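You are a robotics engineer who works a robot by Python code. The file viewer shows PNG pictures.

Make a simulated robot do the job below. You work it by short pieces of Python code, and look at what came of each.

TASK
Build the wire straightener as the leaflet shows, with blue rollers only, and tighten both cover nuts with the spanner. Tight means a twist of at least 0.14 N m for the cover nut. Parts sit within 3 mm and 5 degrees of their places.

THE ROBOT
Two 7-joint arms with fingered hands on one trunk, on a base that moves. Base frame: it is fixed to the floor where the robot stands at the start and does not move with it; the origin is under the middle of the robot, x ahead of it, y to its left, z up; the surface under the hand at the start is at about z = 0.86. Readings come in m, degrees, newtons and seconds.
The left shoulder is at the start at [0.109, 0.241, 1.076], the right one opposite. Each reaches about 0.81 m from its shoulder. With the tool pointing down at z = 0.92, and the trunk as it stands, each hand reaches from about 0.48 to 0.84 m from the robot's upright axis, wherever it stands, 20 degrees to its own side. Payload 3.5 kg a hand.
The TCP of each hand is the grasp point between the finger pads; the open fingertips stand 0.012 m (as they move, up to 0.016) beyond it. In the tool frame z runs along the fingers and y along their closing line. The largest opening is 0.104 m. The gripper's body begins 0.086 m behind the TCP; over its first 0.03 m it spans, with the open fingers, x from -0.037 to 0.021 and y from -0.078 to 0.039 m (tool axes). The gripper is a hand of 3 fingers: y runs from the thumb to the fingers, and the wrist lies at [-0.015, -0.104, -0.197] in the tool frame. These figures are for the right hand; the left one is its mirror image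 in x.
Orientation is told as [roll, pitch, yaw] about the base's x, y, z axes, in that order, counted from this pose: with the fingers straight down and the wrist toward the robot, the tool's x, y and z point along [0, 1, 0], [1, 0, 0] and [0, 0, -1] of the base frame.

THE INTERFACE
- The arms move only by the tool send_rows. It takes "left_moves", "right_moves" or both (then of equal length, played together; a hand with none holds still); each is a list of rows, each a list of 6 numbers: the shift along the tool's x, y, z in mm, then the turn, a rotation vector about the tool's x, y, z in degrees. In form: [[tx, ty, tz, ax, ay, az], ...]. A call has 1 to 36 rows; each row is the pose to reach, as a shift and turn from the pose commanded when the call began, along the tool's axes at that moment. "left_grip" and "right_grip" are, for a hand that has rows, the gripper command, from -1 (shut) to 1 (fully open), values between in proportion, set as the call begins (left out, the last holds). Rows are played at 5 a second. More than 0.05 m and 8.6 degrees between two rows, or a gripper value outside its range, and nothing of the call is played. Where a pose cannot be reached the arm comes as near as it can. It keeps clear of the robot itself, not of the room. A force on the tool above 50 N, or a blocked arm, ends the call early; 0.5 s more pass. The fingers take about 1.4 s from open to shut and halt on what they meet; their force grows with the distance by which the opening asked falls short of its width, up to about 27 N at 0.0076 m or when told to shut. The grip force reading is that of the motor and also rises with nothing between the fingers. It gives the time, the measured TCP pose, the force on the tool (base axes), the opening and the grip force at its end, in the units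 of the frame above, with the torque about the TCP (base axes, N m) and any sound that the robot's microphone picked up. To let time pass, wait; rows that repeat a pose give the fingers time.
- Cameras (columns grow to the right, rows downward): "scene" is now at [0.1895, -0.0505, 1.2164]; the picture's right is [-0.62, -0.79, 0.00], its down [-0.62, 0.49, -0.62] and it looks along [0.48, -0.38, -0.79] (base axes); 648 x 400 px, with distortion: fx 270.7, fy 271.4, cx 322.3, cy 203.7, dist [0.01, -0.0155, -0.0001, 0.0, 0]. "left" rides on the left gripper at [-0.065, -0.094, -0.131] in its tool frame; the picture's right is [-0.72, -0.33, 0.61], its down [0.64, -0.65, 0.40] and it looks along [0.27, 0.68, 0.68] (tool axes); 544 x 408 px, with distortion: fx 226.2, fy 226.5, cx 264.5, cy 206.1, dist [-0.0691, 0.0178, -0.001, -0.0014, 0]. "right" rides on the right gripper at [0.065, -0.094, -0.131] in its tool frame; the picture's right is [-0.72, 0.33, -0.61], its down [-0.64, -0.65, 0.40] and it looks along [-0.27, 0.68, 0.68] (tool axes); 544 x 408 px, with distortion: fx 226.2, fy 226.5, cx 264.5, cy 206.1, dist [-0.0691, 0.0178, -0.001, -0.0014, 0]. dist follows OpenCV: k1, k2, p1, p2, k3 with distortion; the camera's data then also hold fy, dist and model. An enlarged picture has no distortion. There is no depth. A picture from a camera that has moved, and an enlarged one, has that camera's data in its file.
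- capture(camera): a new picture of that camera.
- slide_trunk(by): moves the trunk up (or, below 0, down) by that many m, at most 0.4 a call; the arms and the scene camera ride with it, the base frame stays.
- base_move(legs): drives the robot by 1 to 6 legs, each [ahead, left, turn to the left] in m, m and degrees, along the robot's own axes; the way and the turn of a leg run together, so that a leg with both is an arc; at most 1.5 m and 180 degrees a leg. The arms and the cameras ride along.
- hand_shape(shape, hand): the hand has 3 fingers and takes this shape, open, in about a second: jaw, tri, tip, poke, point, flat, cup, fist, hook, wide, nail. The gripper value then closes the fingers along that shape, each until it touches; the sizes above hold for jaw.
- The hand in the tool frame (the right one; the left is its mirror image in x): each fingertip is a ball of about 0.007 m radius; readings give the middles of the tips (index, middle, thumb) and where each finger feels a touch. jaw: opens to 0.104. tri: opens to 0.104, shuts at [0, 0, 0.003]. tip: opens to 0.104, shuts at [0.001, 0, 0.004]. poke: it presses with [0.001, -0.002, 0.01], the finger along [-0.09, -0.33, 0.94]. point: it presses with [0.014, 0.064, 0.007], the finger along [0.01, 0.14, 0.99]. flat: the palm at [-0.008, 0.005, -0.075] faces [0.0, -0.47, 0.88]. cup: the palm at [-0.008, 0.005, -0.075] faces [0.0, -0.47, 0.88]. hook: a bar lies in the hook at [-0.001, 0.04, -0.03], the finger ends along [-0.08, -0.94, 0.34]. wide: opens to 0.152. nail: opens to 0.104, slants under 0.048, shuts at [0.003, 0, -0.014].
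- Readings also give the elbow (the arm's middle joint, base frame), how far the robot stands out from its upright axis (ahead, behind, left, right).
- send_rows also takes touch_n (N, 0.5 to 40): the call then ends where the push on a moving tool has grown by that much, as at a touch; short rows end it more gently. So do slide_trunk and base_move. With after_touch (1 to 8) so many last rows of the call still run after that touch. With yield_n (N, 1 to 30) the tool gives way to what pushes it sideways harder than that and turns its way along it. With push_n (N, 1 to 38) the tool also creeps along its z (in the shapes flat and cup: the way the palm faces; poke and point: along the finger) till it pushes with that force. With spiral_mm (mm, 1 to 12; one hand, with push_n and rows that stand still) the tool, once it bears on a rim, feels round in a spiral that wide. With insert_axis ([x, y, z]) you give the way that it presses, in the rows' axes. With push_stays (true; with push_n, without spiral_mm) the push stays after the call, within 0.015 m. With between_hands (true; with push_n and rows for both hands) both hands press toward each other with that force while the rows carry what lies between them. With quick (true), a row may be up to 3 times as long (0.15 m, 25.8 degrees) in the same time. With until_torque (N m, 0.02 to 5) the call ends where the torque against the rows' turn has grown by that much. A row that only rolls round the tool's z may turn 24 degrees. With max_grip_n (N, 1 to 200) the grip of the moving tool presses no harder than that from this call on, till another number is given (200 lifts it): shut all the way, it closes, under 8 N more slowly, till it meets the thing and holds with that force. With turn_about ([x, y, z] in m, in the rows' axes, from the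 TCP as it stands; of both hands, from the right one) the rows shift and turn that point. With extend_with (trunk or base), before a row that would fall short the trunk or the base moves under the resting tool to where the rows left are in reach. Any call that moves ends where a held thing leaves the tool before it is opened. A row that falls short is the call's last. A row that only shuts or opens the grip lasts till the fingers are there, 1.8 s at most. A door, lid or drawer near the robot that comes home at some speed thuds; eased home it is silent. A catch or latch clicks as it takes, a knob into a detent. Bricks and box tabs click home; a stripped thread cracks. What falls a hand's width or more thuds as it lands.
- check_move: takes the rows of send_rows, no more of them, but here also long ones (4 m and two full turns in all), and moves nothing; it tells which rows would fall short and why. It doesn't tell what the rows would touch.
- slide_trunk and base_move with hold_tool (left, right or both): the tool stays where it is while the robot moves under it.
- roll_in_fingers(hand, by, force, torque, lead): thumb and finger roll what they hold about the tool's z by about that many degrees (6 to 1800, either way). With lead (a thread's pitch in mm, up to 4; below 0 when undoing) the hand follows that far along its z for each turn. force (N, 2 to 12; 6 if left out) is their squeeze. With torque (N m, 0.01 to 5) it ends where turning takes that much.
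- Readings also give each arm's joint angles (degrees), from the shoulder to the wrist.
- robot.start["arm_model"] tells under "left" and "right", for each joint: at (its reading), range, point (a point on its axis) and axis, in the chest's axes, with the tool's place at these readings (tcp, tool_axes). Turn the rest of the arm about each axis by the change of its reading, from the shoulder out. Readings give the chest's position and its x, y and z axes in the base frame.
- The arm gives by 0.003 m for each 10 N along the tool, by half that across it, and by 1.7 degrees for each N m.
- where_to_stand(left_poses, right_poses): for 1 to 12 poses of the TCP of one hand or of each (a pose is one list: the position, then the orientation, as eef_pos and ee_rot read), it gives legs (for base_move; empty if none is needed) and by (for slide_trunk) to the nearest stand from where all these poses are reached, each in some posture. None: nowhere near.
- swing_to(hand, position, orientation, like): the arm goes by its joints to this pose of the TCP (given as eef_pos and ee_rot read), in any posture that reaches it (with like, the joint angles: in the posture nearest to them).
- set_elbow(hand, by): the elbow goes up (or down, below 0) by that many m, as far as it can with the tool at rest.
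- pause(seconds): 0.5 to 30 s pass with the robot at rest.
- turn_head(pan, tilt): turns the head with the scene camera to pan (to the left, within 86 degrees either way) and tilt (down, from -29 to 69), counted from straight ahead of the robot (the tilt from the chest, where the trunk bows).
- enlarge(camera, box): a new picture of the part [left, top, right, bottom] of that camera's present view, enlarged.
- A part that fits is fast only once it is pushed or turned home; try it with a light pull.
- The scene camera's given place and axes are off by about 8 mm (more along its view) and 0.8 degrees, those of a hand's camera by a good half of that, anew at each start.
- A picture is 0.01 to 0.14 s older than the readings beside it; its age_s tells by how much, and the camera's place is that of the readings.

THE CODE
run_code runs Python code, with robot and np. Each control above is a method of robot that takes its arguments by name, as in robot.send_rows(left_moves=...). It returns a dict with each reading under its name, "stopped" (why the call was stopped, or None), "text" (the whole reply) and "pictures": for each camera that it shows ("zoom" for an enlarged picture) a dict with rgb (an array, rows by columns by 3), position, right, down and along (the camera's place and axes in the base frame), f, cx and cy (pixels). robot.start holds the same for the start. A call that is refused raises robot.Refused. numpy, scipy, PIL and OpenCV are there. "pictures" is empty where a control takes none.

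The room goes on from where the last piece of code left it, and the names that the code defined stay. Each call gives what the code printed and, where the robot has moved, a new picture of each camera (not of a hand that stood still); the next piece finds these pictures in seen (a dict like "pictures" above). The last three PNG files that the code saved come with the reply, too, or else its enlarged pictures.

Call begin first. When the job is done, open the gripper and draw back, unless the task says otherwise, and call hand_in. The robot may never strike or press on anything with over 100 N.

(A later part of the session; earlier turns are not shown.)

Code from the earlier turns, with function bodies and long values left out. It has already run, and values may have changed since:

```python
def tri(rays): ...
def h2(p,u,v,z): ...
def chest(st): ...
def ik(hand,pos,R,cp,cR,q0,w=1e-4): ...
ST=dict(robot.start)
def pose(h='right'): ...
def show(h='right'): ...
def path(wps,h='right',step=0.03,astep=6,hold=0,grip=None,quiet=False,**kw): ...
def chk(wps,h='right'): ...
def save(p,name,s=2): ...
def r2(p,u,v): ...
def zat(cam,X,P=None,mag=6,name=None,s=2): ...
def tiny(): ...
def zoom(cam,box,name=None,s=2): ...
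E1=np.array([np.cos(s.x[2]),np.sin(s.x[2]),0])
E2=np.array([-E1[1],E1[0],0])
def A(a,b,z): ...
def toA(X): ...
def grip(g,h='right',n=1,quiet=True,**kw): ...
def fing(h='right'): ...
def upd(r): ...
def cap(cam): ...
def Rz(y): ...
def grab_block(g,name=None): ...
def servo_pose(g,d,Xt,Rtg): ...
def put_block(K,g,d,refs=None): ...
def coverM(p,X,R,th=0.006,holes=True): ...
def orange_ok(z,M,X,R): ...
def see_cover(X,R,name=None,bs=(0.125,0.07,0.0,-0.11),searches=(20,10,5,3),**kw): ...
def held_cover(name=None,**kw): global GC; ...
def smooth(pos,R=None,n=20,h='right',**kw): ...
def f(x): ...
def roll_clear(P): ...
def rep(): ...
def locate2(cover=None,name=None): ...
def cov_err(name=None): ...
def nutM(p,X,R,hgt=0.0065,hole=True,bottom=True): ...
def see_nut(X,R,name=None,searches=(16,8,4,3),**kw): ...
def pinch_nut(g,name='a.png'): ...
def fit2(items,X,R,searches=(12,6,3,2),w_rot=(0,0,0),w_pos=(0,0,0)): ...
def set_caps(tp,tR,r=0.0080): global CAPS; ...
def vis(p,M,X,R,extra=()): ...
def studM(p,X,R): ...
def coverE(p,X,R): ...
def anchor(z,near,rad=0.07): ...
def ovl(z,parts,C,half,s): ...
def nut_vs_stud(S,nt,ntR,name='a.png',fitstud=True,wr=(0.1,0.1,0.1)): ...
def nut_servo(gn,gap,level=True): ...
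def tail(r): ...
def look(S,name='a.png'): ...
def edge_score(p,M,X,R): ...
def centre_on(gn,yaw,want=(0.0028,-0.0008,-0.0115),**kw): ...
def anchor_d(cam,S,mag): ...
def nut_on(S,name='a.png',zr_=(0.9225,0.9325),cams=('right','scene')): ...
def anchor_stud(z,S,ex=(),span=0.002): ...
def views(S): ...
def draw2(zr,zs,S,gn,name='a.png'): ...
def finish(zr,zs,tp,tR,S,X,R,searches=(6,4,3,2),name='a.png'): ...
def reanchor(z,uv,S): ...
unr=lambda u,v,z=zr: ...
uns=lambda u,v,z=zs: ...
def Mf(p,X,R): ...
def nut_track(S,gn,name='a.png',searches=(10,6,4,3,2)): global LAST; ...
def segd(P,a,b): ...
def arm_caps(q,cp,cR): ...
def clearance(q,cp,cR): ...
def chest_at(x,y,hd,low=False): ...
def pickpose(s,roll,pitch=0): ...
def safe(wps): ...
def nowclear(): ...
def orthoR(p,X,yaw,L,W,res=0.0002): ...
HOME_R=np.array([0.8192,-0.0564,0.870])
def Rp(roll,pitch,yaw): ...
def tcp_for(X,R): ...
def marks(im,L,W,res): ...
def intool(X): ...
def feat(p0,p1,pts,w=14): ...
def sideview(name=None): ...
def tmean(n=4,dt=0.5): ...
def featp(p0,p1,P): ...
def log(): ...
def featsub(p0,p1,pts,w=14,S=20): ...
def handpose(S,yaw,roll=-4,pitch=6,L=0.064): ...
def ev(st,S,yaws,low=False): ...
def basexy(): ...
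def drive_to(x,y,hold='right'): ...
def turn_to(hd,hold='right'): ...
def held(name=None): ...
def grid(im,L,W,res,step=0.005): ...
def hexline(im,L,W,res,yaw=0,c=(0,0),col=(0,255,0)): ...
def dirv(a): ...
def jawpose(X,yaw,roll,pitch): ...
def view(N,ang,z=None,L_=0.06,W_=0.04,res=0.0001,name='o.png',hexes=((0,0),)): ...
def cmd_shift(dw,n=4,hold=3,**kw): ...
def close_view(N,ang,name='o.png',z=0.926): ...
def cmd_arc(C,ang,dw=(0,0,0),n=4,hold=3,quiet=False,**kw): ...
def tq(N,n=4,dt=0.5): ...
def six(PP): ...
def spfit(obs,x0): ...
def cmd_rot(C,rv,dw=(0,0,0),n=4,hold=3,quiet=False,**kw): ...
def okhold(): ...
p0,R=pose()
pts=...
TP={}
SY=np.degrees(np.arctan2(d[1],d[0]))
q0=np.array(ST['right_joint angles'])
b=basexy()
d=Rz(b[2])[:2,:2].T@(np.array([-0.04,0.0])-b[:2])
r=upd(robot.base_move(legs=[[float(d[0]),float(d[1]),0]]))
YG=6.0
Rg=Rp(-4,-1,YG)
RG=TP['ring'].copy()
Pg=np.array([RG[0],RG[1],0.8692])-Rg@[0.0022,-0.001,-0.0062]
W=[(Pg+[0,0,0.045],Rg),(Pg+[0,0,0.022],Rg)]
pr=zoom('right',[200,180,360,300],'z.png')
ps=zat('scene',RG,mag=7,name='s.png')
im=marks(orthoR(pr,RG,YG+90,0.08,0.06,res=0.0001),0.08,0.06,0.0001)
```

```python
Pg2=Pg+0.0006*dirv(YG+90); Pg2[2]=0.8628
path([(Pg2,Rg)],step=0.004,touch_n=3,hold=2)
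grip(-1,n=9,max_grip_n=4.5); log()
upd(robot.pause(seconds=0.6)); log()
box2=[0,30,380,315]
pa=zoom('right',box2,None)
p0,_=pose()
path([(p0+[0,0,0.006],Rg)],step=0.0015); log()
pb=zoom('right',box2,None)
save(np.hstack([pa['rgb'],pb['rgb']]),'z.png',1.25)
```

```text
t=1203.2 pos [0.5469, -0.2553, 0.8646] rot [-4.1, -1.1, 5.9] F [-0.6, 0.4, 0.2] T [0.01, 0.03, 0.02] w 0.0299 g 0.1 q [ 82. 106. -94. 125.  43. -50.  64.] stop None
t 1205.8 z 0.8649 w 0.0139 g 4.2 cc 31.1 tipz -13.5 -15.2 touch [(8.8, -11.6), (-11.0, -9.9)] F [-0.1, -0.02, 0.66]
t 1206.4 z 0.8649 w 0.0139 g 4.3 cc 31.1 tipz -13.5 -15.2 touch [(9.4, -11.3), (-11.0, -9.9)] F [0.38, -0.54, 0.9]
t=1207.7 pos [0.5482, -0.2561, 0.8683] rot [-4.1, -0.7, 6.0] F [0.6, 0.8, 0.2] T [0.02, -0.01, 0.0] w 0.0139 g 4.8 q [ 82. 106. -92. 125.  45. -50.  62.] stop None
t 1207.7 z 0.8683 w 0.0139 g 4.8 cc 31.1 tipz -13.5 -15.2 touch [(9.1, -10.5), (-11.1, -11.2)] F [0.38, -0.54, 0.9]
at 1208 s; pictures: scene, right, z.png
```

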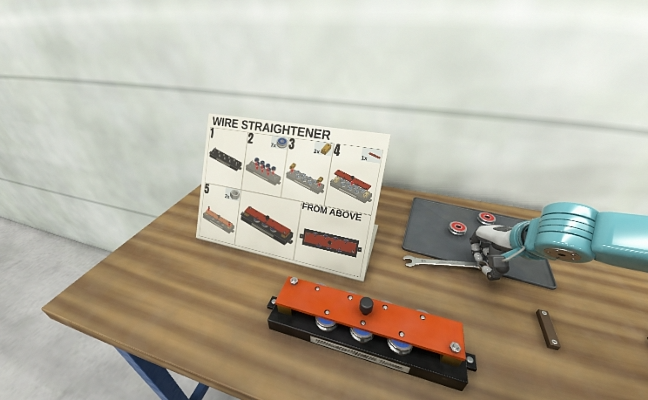

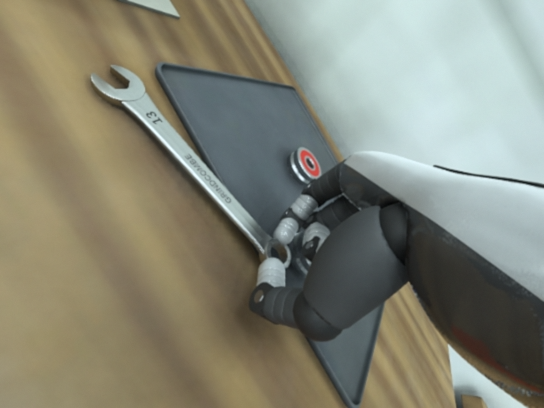

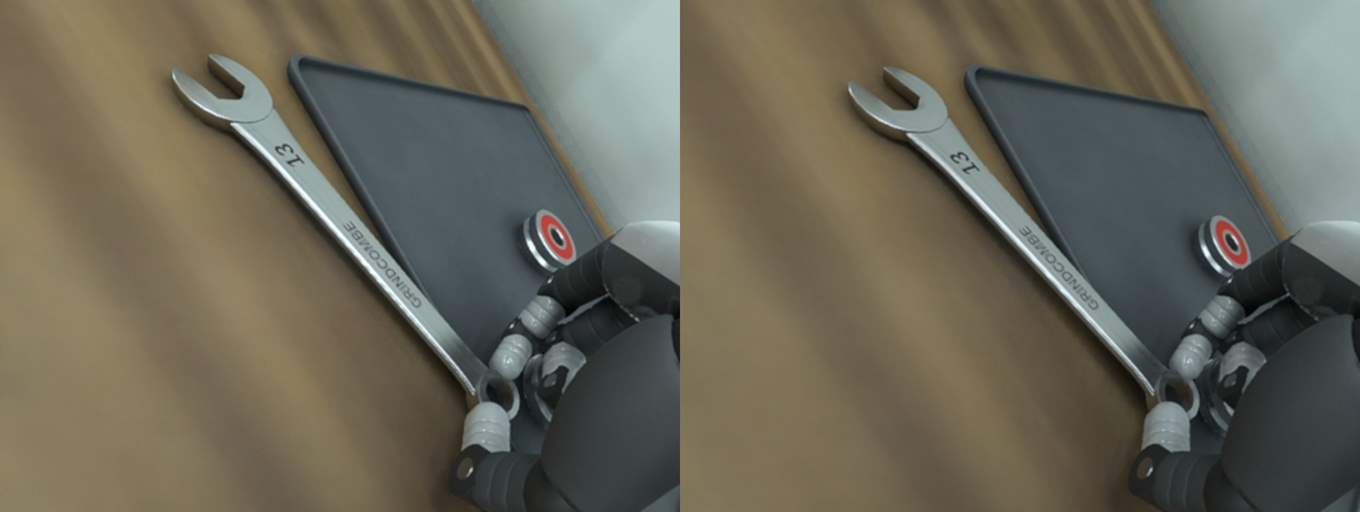

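```python
path([(np.array([Pg2[0],Pg2[1],0.8635]),Rg)],step=0.002,touch_n=2.5)
grip(-0.5,n=4)
p0,_=pose()
path([(np.array([Pg2[0],Pg2[1],0.8605]),Rg)],step=0.002,touch_n=3,hold=2)
grip(-1,n=9,max_grip_n=4.5); log()
p0,_=pose()
path([(p0+[0,0,0.007],Rg)],step=0.0015); log()
upd(robot.pause(seconds=1)); log()
pb=zoom('right',box2,'z.png')
```

```text
t=1208.8 pos [0.5458, -0.2558, 0.8657] rot [-3.8, -1.0, 6.1] F [0.0, 0.6, 0.3] T [0.03, 0.01, -0.04] w 0.0138 g 4.0 q [ 82. 107. -93. 125.  44. -49.  63.] stop None
t=1211.7 pos [0.5479, -0.2553, 0.8578] rot [-3.8, -1.0, 6.1] F [0.0, -0.2, 0.1] T [-0.01, -0.01, -0.02] w 0.026 g 0.0 q [ 81. 106. -94. 124.  42. -48.  64.] stop None
t 1214.3 z 0.8579 w 0.0136 g 4.6 cc 29.9 tipz -12.8 -14.5 touch [(8.5, -12.6), (-9.7, -14.6)] F [0.23, -0.09, 0.07]
t=1215.6 pos [0.5482, -0.2557, 0.8665] rot [-4.3, -1.0, 6.0] F [0.2, 0.2, -0.2] T [-0.04, -0.01, 0.01] w 0.0136 g 4.2 q [ 81. 106. -93. 125.  44. -50.  63.] stop None
t 1215.6 z 0.8665 w 0.0136 g 4.2 cc 29.9 tipz -12.8 -14.5 touch [(8.6, -13.4), (-10.4, -15.2)] F [0.23, -0.09, 0.07]
t 1216.6 z 0.8664 w 0.0136 g 4.9 cc 29.9 tipz -12.8 -14.5 touch [(9.1, -12.3), (-9.9, -14.9)] F [0.2, -0.12, -0.64]
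at 1217 s; pictures: scene, right, z.png
```

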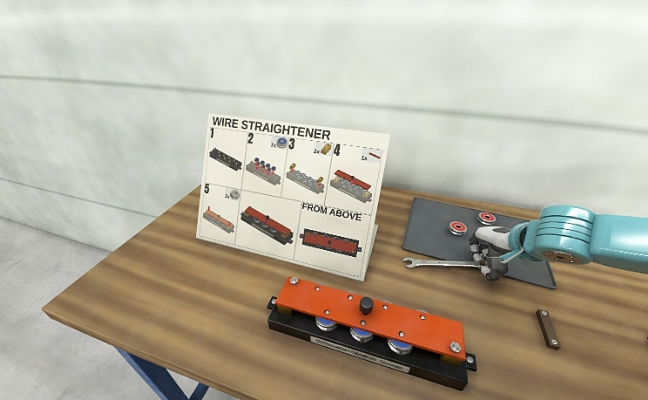

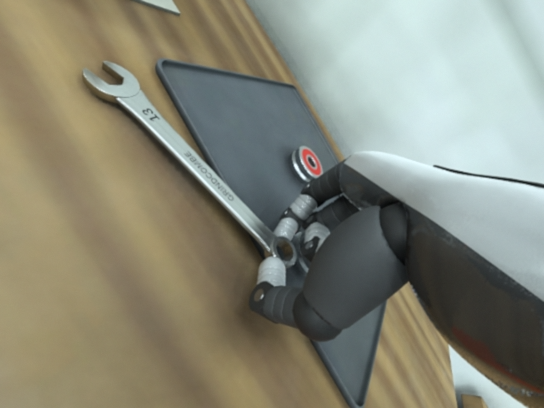

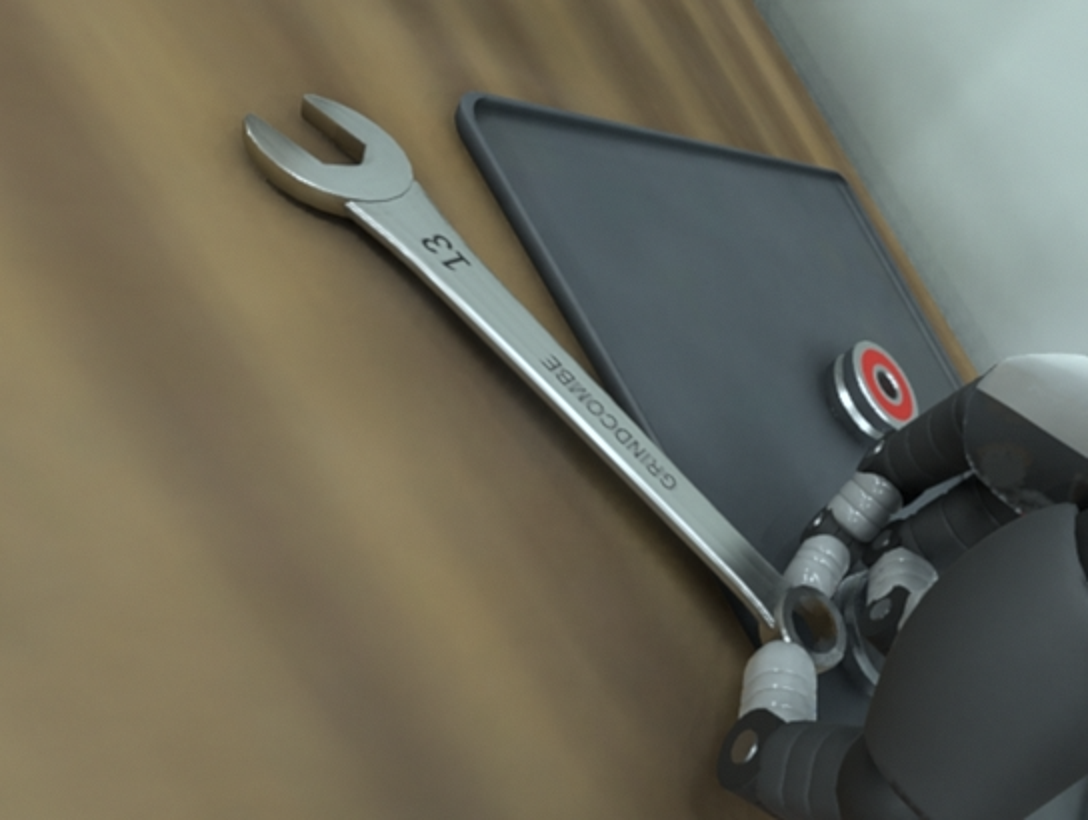

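```python
def spanner_now(name='z.png'):
    pb=zoom('right',box2,name); return pb
Rg2=Rp(-10,-1,YG)
p0,_=pose(); a0,b0=toA(p0)[:2]; print(a0,b0)
W=[(A(a0,b0+15,0.876),Rp(-7,-1,YG)),(A(a0,b0+52,0.885),Rg2)]
chk(W); safe(W); path(W,step=0.006,astep=1,touch_n=3); log()
pb=spanner_now(); ps=zoom('scene',[350,195,510,295],'s.png')
```

```text
213.45203386563855 -216.7458770983632
every row is in reach
right fingertips at the last pose, as now bent (base frame): [[0.573, -0.199, 0.897], [0.555, -0.204, 0.94], [0.543, -0.201, 0.899]]
leaflet clearance 128 cam
t=1219.2 pos [0.5606, -0.2046, 0.8842] rot [-9.9, -0.9, 6.0] F [-0.5, 1.0, 0.0] T [-0.04, -0.01, 0.02] w 0.0136 g 4.7 q [ 82.  95. -87. 127.  42. -67.  66.] stop None
t 1219.2 z 0.8842 w 0.0136 g 4.7 cc 29.9 tipz -12.8 -14.5 touch [(8.3, -13.1), (-10.5, -14.7)] F [0.2, -0.12, -0.64]
at 1219 s; pictures: scene, right, z.png, s.png
```

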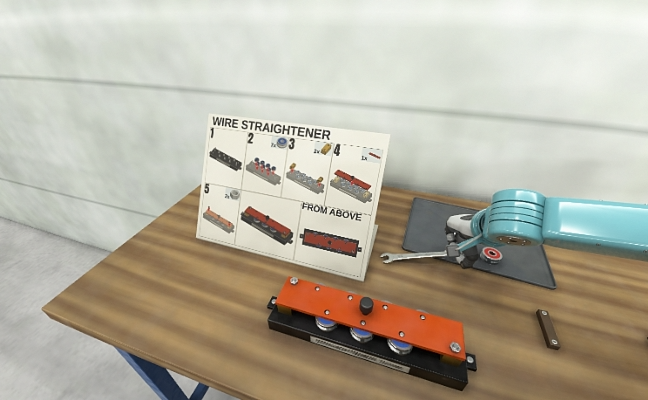

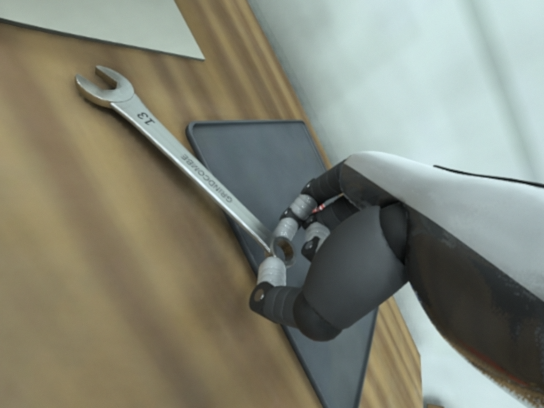

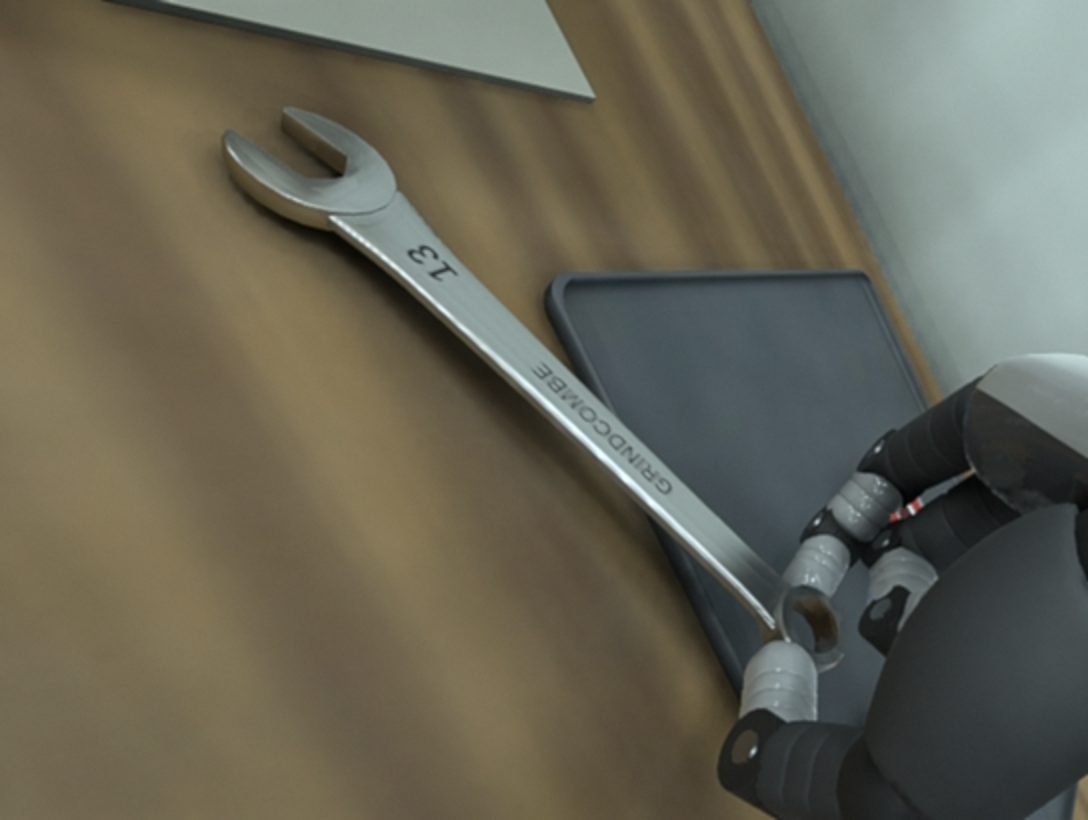

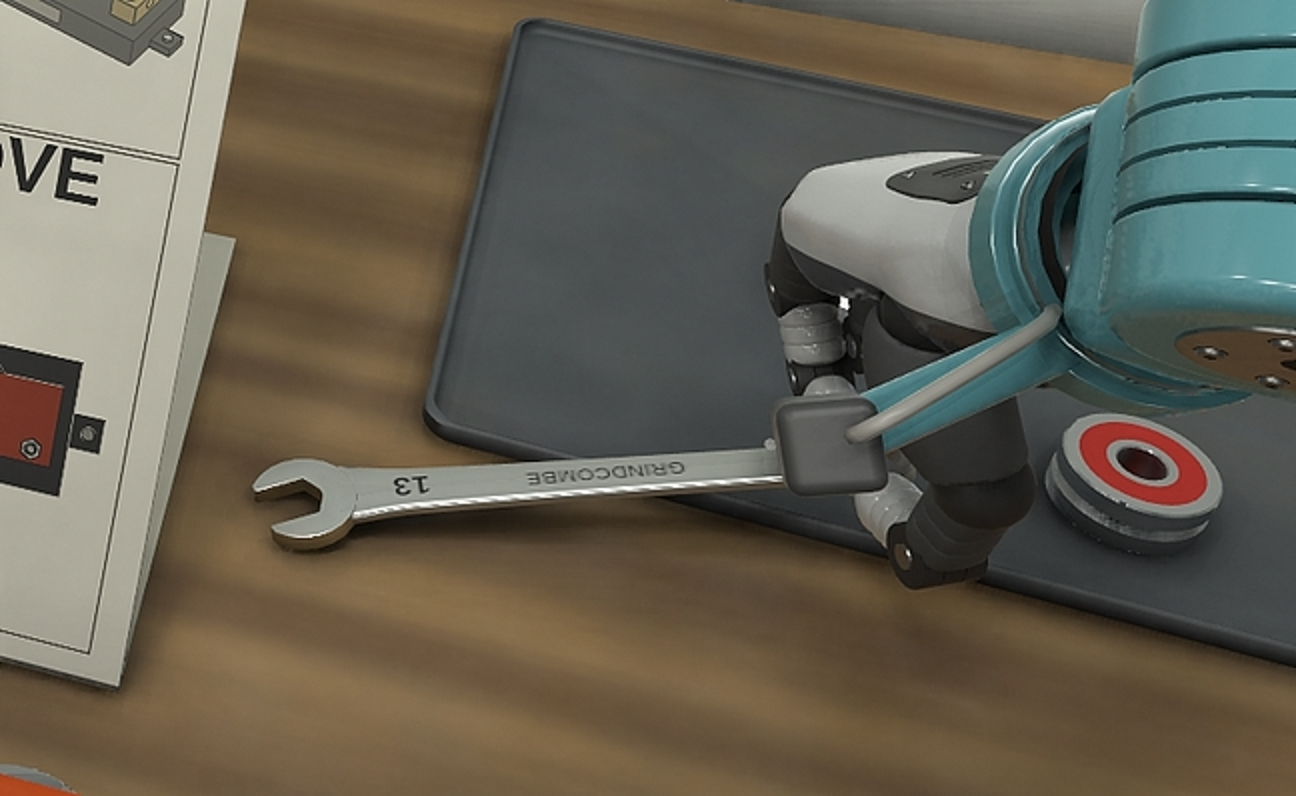

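```python
print('tip',np.round(toA(h2(ps,255,488,0.867))[:2]),'plate corner',np.round(toA(h2(ps,236,238,0.863))[:2]))
bb=b0+55
W=[(A(a0+70,bb,0.887),Rg2)]
safe(W); path(W,step=0.007,touch_n=2.5); log()
pb=spanner_now(); ps=zoom('scene',[350,180,510,280],'s.png')
```

```text
tip [182.  -6.] plate corner [296.  16.]
leaflet clearance 104 cam
t=1222.5 pos [0.6278, -0.2197, 0.887] rot [-9.9, -1.2, 6.1] F [0.3, 0.3, 0.3] T [-0.02, 0.01, 0.03] w 0.0131 g 5.0 q [ 83.  89. -84. 111.  48. -62.  56.] stop None
t 1222.5 z 0.887 w 0.0131 g 5.0 cc 29.9 tipz -12.8 -14.5 touch [(8.3, -13.8), (-10.0, -15.5)] F [0.2, -0.12, -0.64]
at 1223 s; pictures: scene, right, z.png, s.png
```

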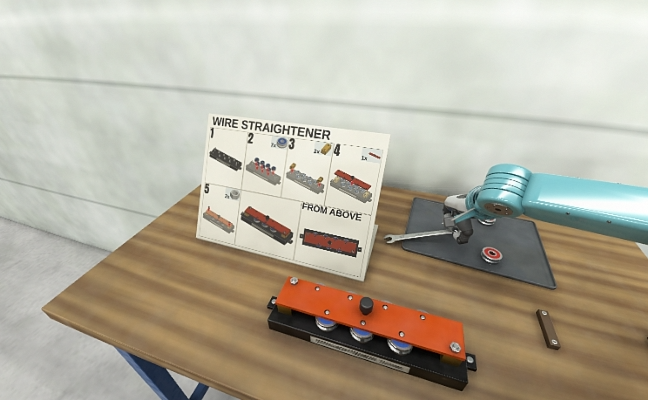

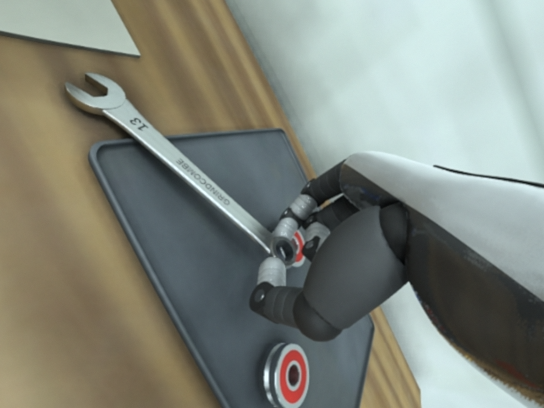

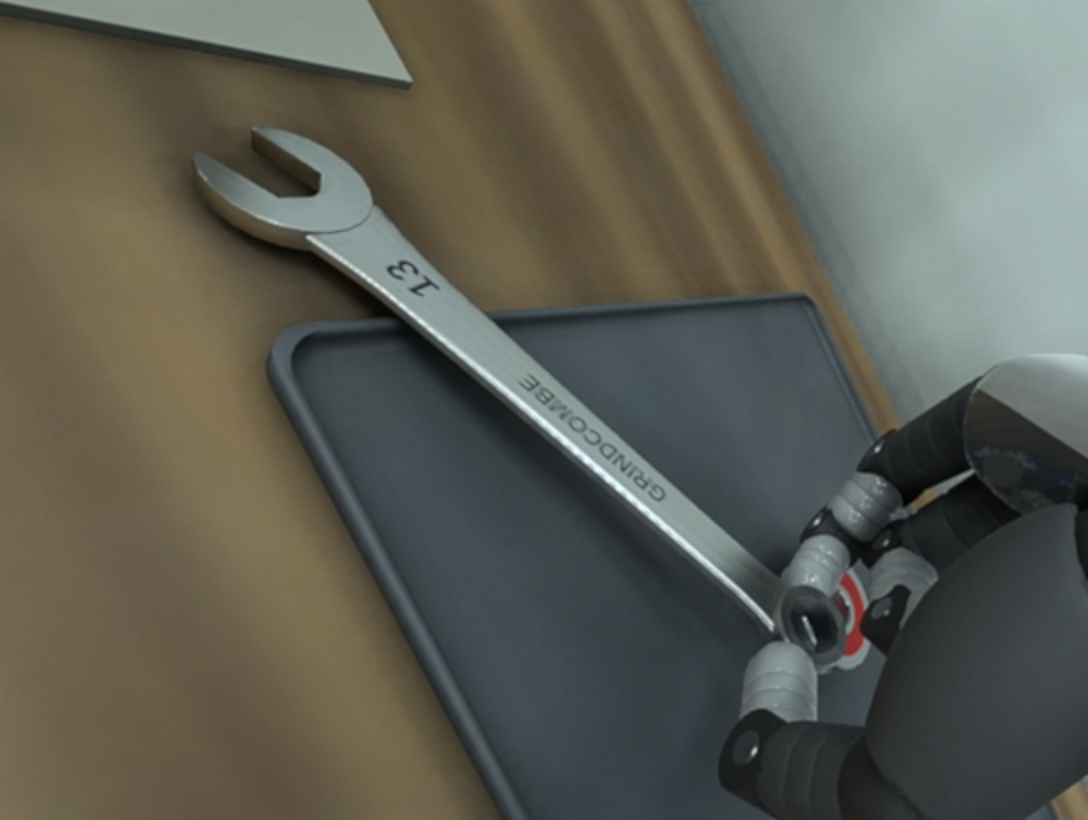

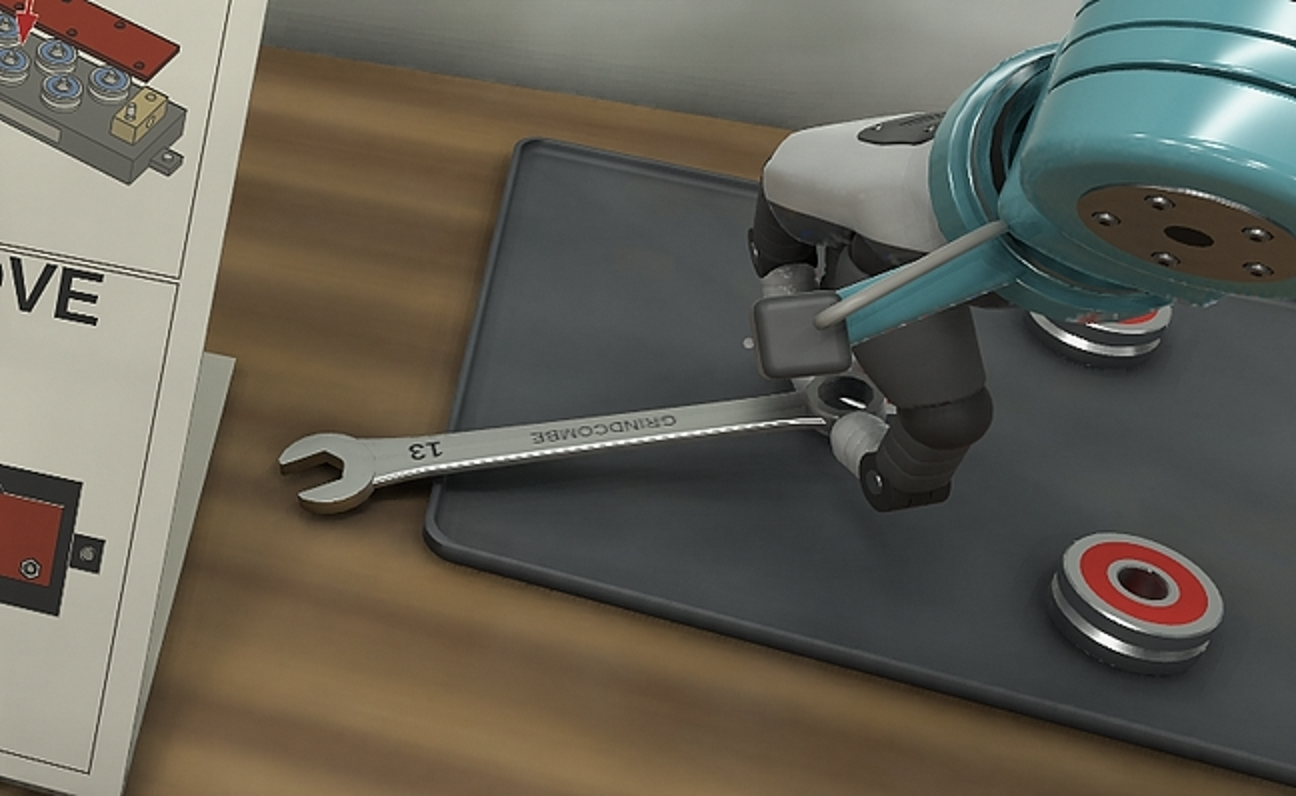

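```python
W=[(A(a0+150,bb+3,0.887),Rg2),(A(426,bb+8,0.887),Rg2)]
chk(W); safe(W); path(W,step=0.007,touch_n=2.5); log()
pb=spanner_now(); ps=zoom('scene',[350,170,480,250],'s.png')
```

```text
every row is in reach
right fingertips at the last pose, as now bent (base frame): [[0.784, -0.237, 0.9], [0.766, -0.243, 0.944], [0.754, -0.24, 0.901]]
leaflet clearance 98 cam
t=1228.8 pos [0.7715, -0.2446, 0.8869] rot [-9.9, -1.2, 6.0] F [0.3, 0.3, -0.2] T [-0.04, -0.04, 0.02] w 0.0131 g 4.6 q [ 87.  69. -84.  65.  62. -51.  28.] stop None
t 1228.8 z 0.8869 w 0.0131 g 4.6 cc 29.9 tipz -12.8 -14.5 touch [(8.8, -13.4), (-9.7, -15.1)] F [0.2, -0.12, -0.64]
at 1229 s; pictures: scene, right, z.png, s.png
```

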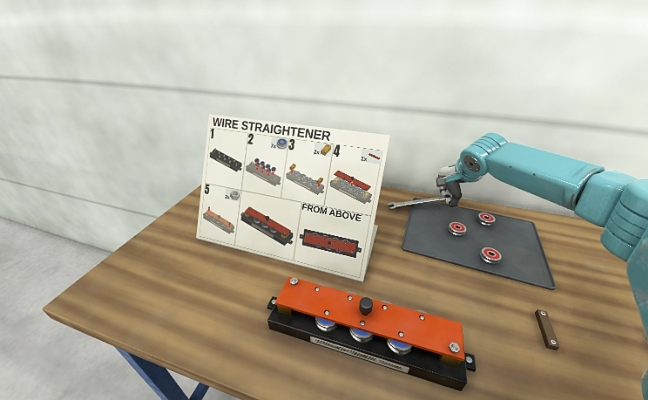

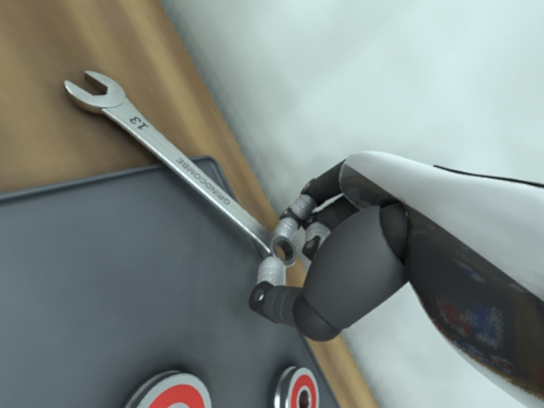

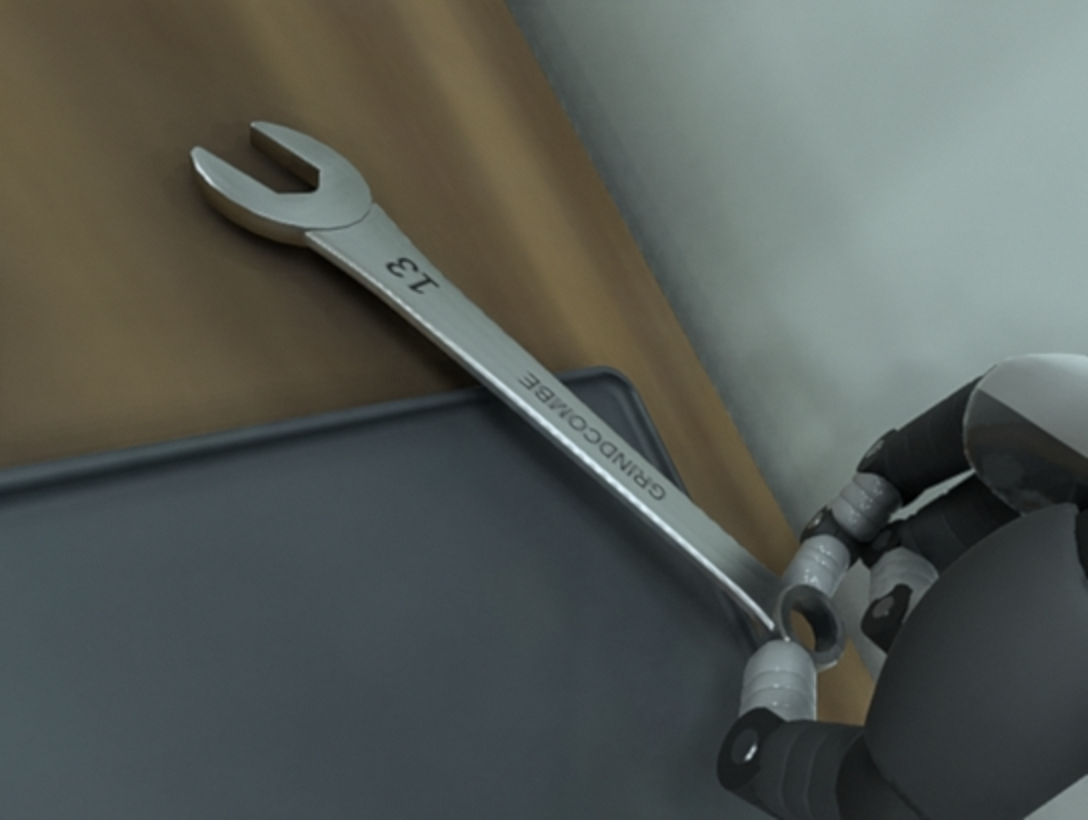

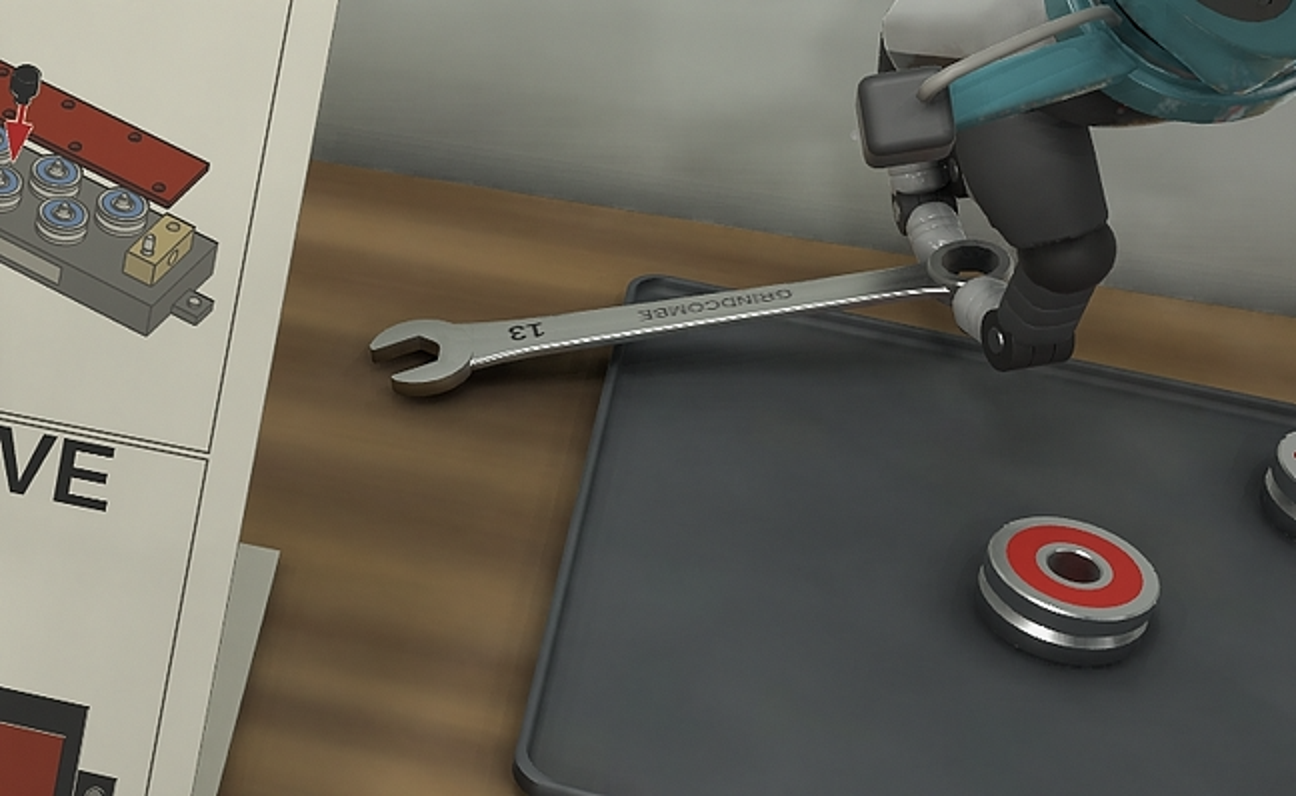

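```python
cp,cR=chest(ST); q0=np.array(ST['right_joint angles'])
for yw in (0,6,14,22):
  for ro,pi in ((0,0),(4,0),(8,0),(6,3)):
    print(yw,ro,pi,[('%d%s'%(round(c[0]*1e3),c[1][0])) for c in [clearance(ik('right',A(431,b_,z_),Rp(ro,pi,yw),cp,cR,q0)[0],cp,cR) for b_,z_ in ((-10,0.86),(15,0.86),(38,0.853),(38,0.87))]])
W=[(A(428,-90,0.875),Rp(-5,-1,6)),(A(429,-35,0.873),Rp(0,-1,5)),(A(429,-25,0.862),Rp(1,-1,5))]
chk(W); safe(W); path(W,step=0.006,astep=1,touch_n=2.5); log()
pb=spanner_now(); ps=zoom('scene',[350,170,480,250],'s.png')
```

```text
0 0 0 ['52c', '32c', '18c', '19c']
0 4 0 ['62c', '41c', '25c', '27c']
0 8 0 ['69c', '52c', '34c', '36c']
0 6 3 ['70c', '51c', '32f', '30f']
6 0 0 ['61c', '40c', '22c', '23c']
6 4 0 ['67c', '50c', '31c', '33c']
6 8 0 ['70c', '61c', '42c', '43c']
6 6 3 ['72c', '58c', '38c', '38f']
14 0 0 ['65c', '54c', '33c', '34c']
14 4 0 ['69c', '64c', '43c', '45c']
14 8 0 ['74c', '68c', '54c', '56c']
14 6 3 ['73c', '67c', '47c', '48f']
22 0 0 ['70c', '64c', '47f', '45f']
22 4 0 ['75c', '67c', '57c', '55f']
22 8 0 ['82c', '69c', '64c', '57c']
22 6 3 ['75c', '64c', '59c', '54c']
every row is in reach
right fingertips at the last pose, as now bent (base frame): [[0.815, -0.115, 0.875], [0.799, -0.129, 0.918], [0.785, -0.117, 0.877]]
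leaflet clearance 60 cam
t=1234.6 pos [0.8023, -0.1179, 0.8616] rot [0.9, -0.7, 4.7] F [0.1, -0.4, -0.1] T [-0.03, 0.01, 0.02] w 0.0131 g 3.9 q [ 87.  50. -83.  48.  68. -48.  31.] stop None
t 1234.6 z 0.8616 w 0.0131 g 3.9 cc 29.9 tipz -12.8 -14.5 touch [(9.2, -12.7), (-10.0, -15.4)] F [0.2, -0.12, -0.64]
at 1235 s; pictures: scene, right, z.png, s.png
```

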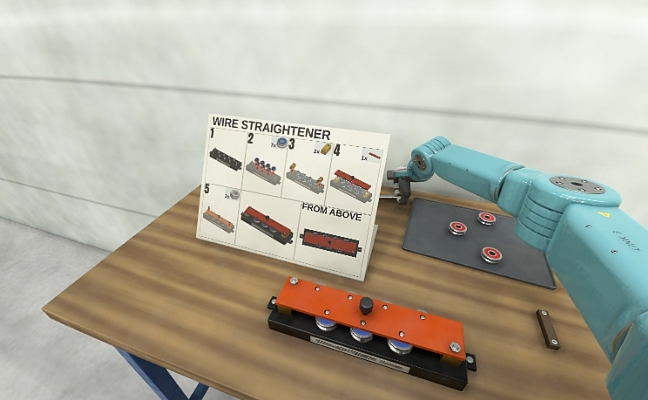

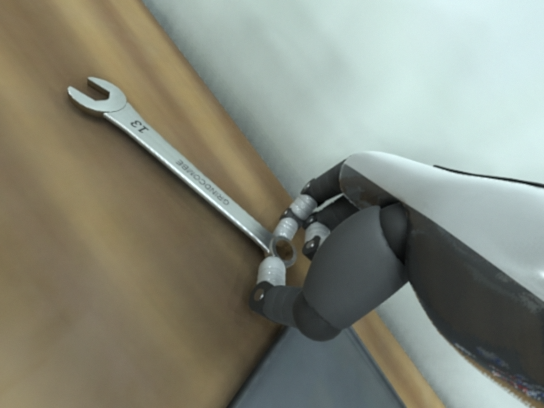

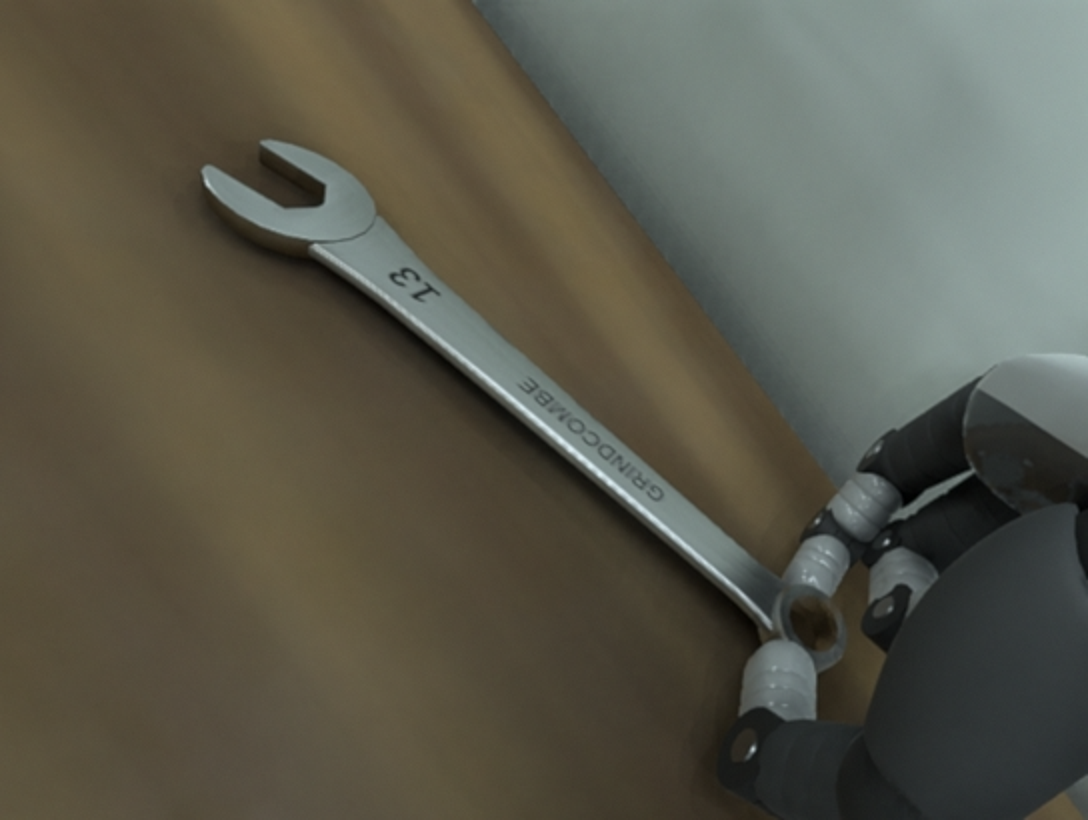

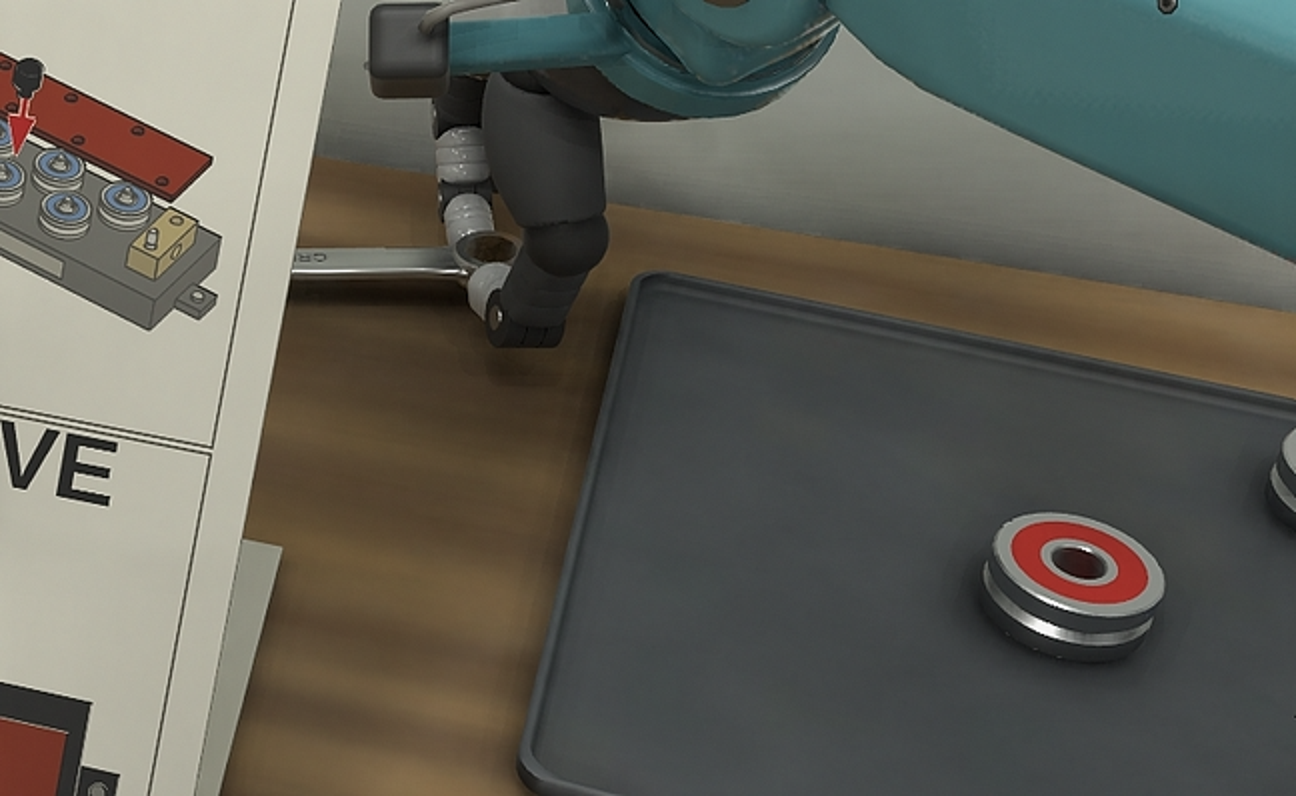

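```python
import inspect
show()
print(ST.keys() if hasattr(ST,'keys') else ST)
```

```text
t=1234.6 pos [0.8023, -0.1179, 0.8616] rot [0.9, -0.7, 4.7] F [0.1, -0.4, -0.1] T [-0.03, 0.01, 0.02] w 0.0131 g 3.9 q [ 87.  50. -83.  48.  68. -48.  31.] stop None
dict_keys(['stopped', 'text', 'time', 'left_eef_pos', 'left_ee_rot', 'left_ft_force', 'left_wrist_torque', 'left_width', 'left_gripper_force', 'left_shape', 'left_fingertips', 'left_joint angles', 'left_elbow', 'right_eef_pos', 'right_ee_rot', 'right_ft_force', 'right_wrist_torque', 'right_width', 'right_gripper_force', 'right_shape', 'right_fingertips', 'right_joint angles', 'right_elbow', 'trunk travel left (down, up)', 'robot x, y, heading', 'stands out', 'chest position', 'chest axes', 'head pan, tilt', 'pictures', 'arm_model', 'the left hand was carried 0.03 m aside', "left joints allow a turn about the tool's z of", "right joints allow a turn about the tool's z of", 'left_mean force', 'right_mean force', 'taken', 'stopped in row 13 (right hand)', 'stopped in row 4 (right hand)', 'stopped in row 21 (right hand)', 'stopped in row 26 (right hand)', 'stopped in row 9 (right hand)', 'fingers rolled', 'strokes', 'stopped in row 16 (right hand)', 'stopped in row 5 (right hand)', 'stopped in row 3 (right hand)', 'stopped in row 11 (right hand)', 'stopped in row 7 (right hand)', 'stopped in row 12 (right hand)', 'right_touch'])
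at 1235 s; pictures: none, as the robot has not moved
```

```python
Ps=cap('scene'); Pr=cap('right')
save(Ps,'s.png'); save(Pr,'r.png')
z=zat('scene',A(430,-30,0.865),Ps,mag=4,name='z.png')
print(toA(pose()[0]))
```

```text
[428.643  -23.7359   0.8616]
at 1235 s; pictures: s.png, r.png, z.png
```

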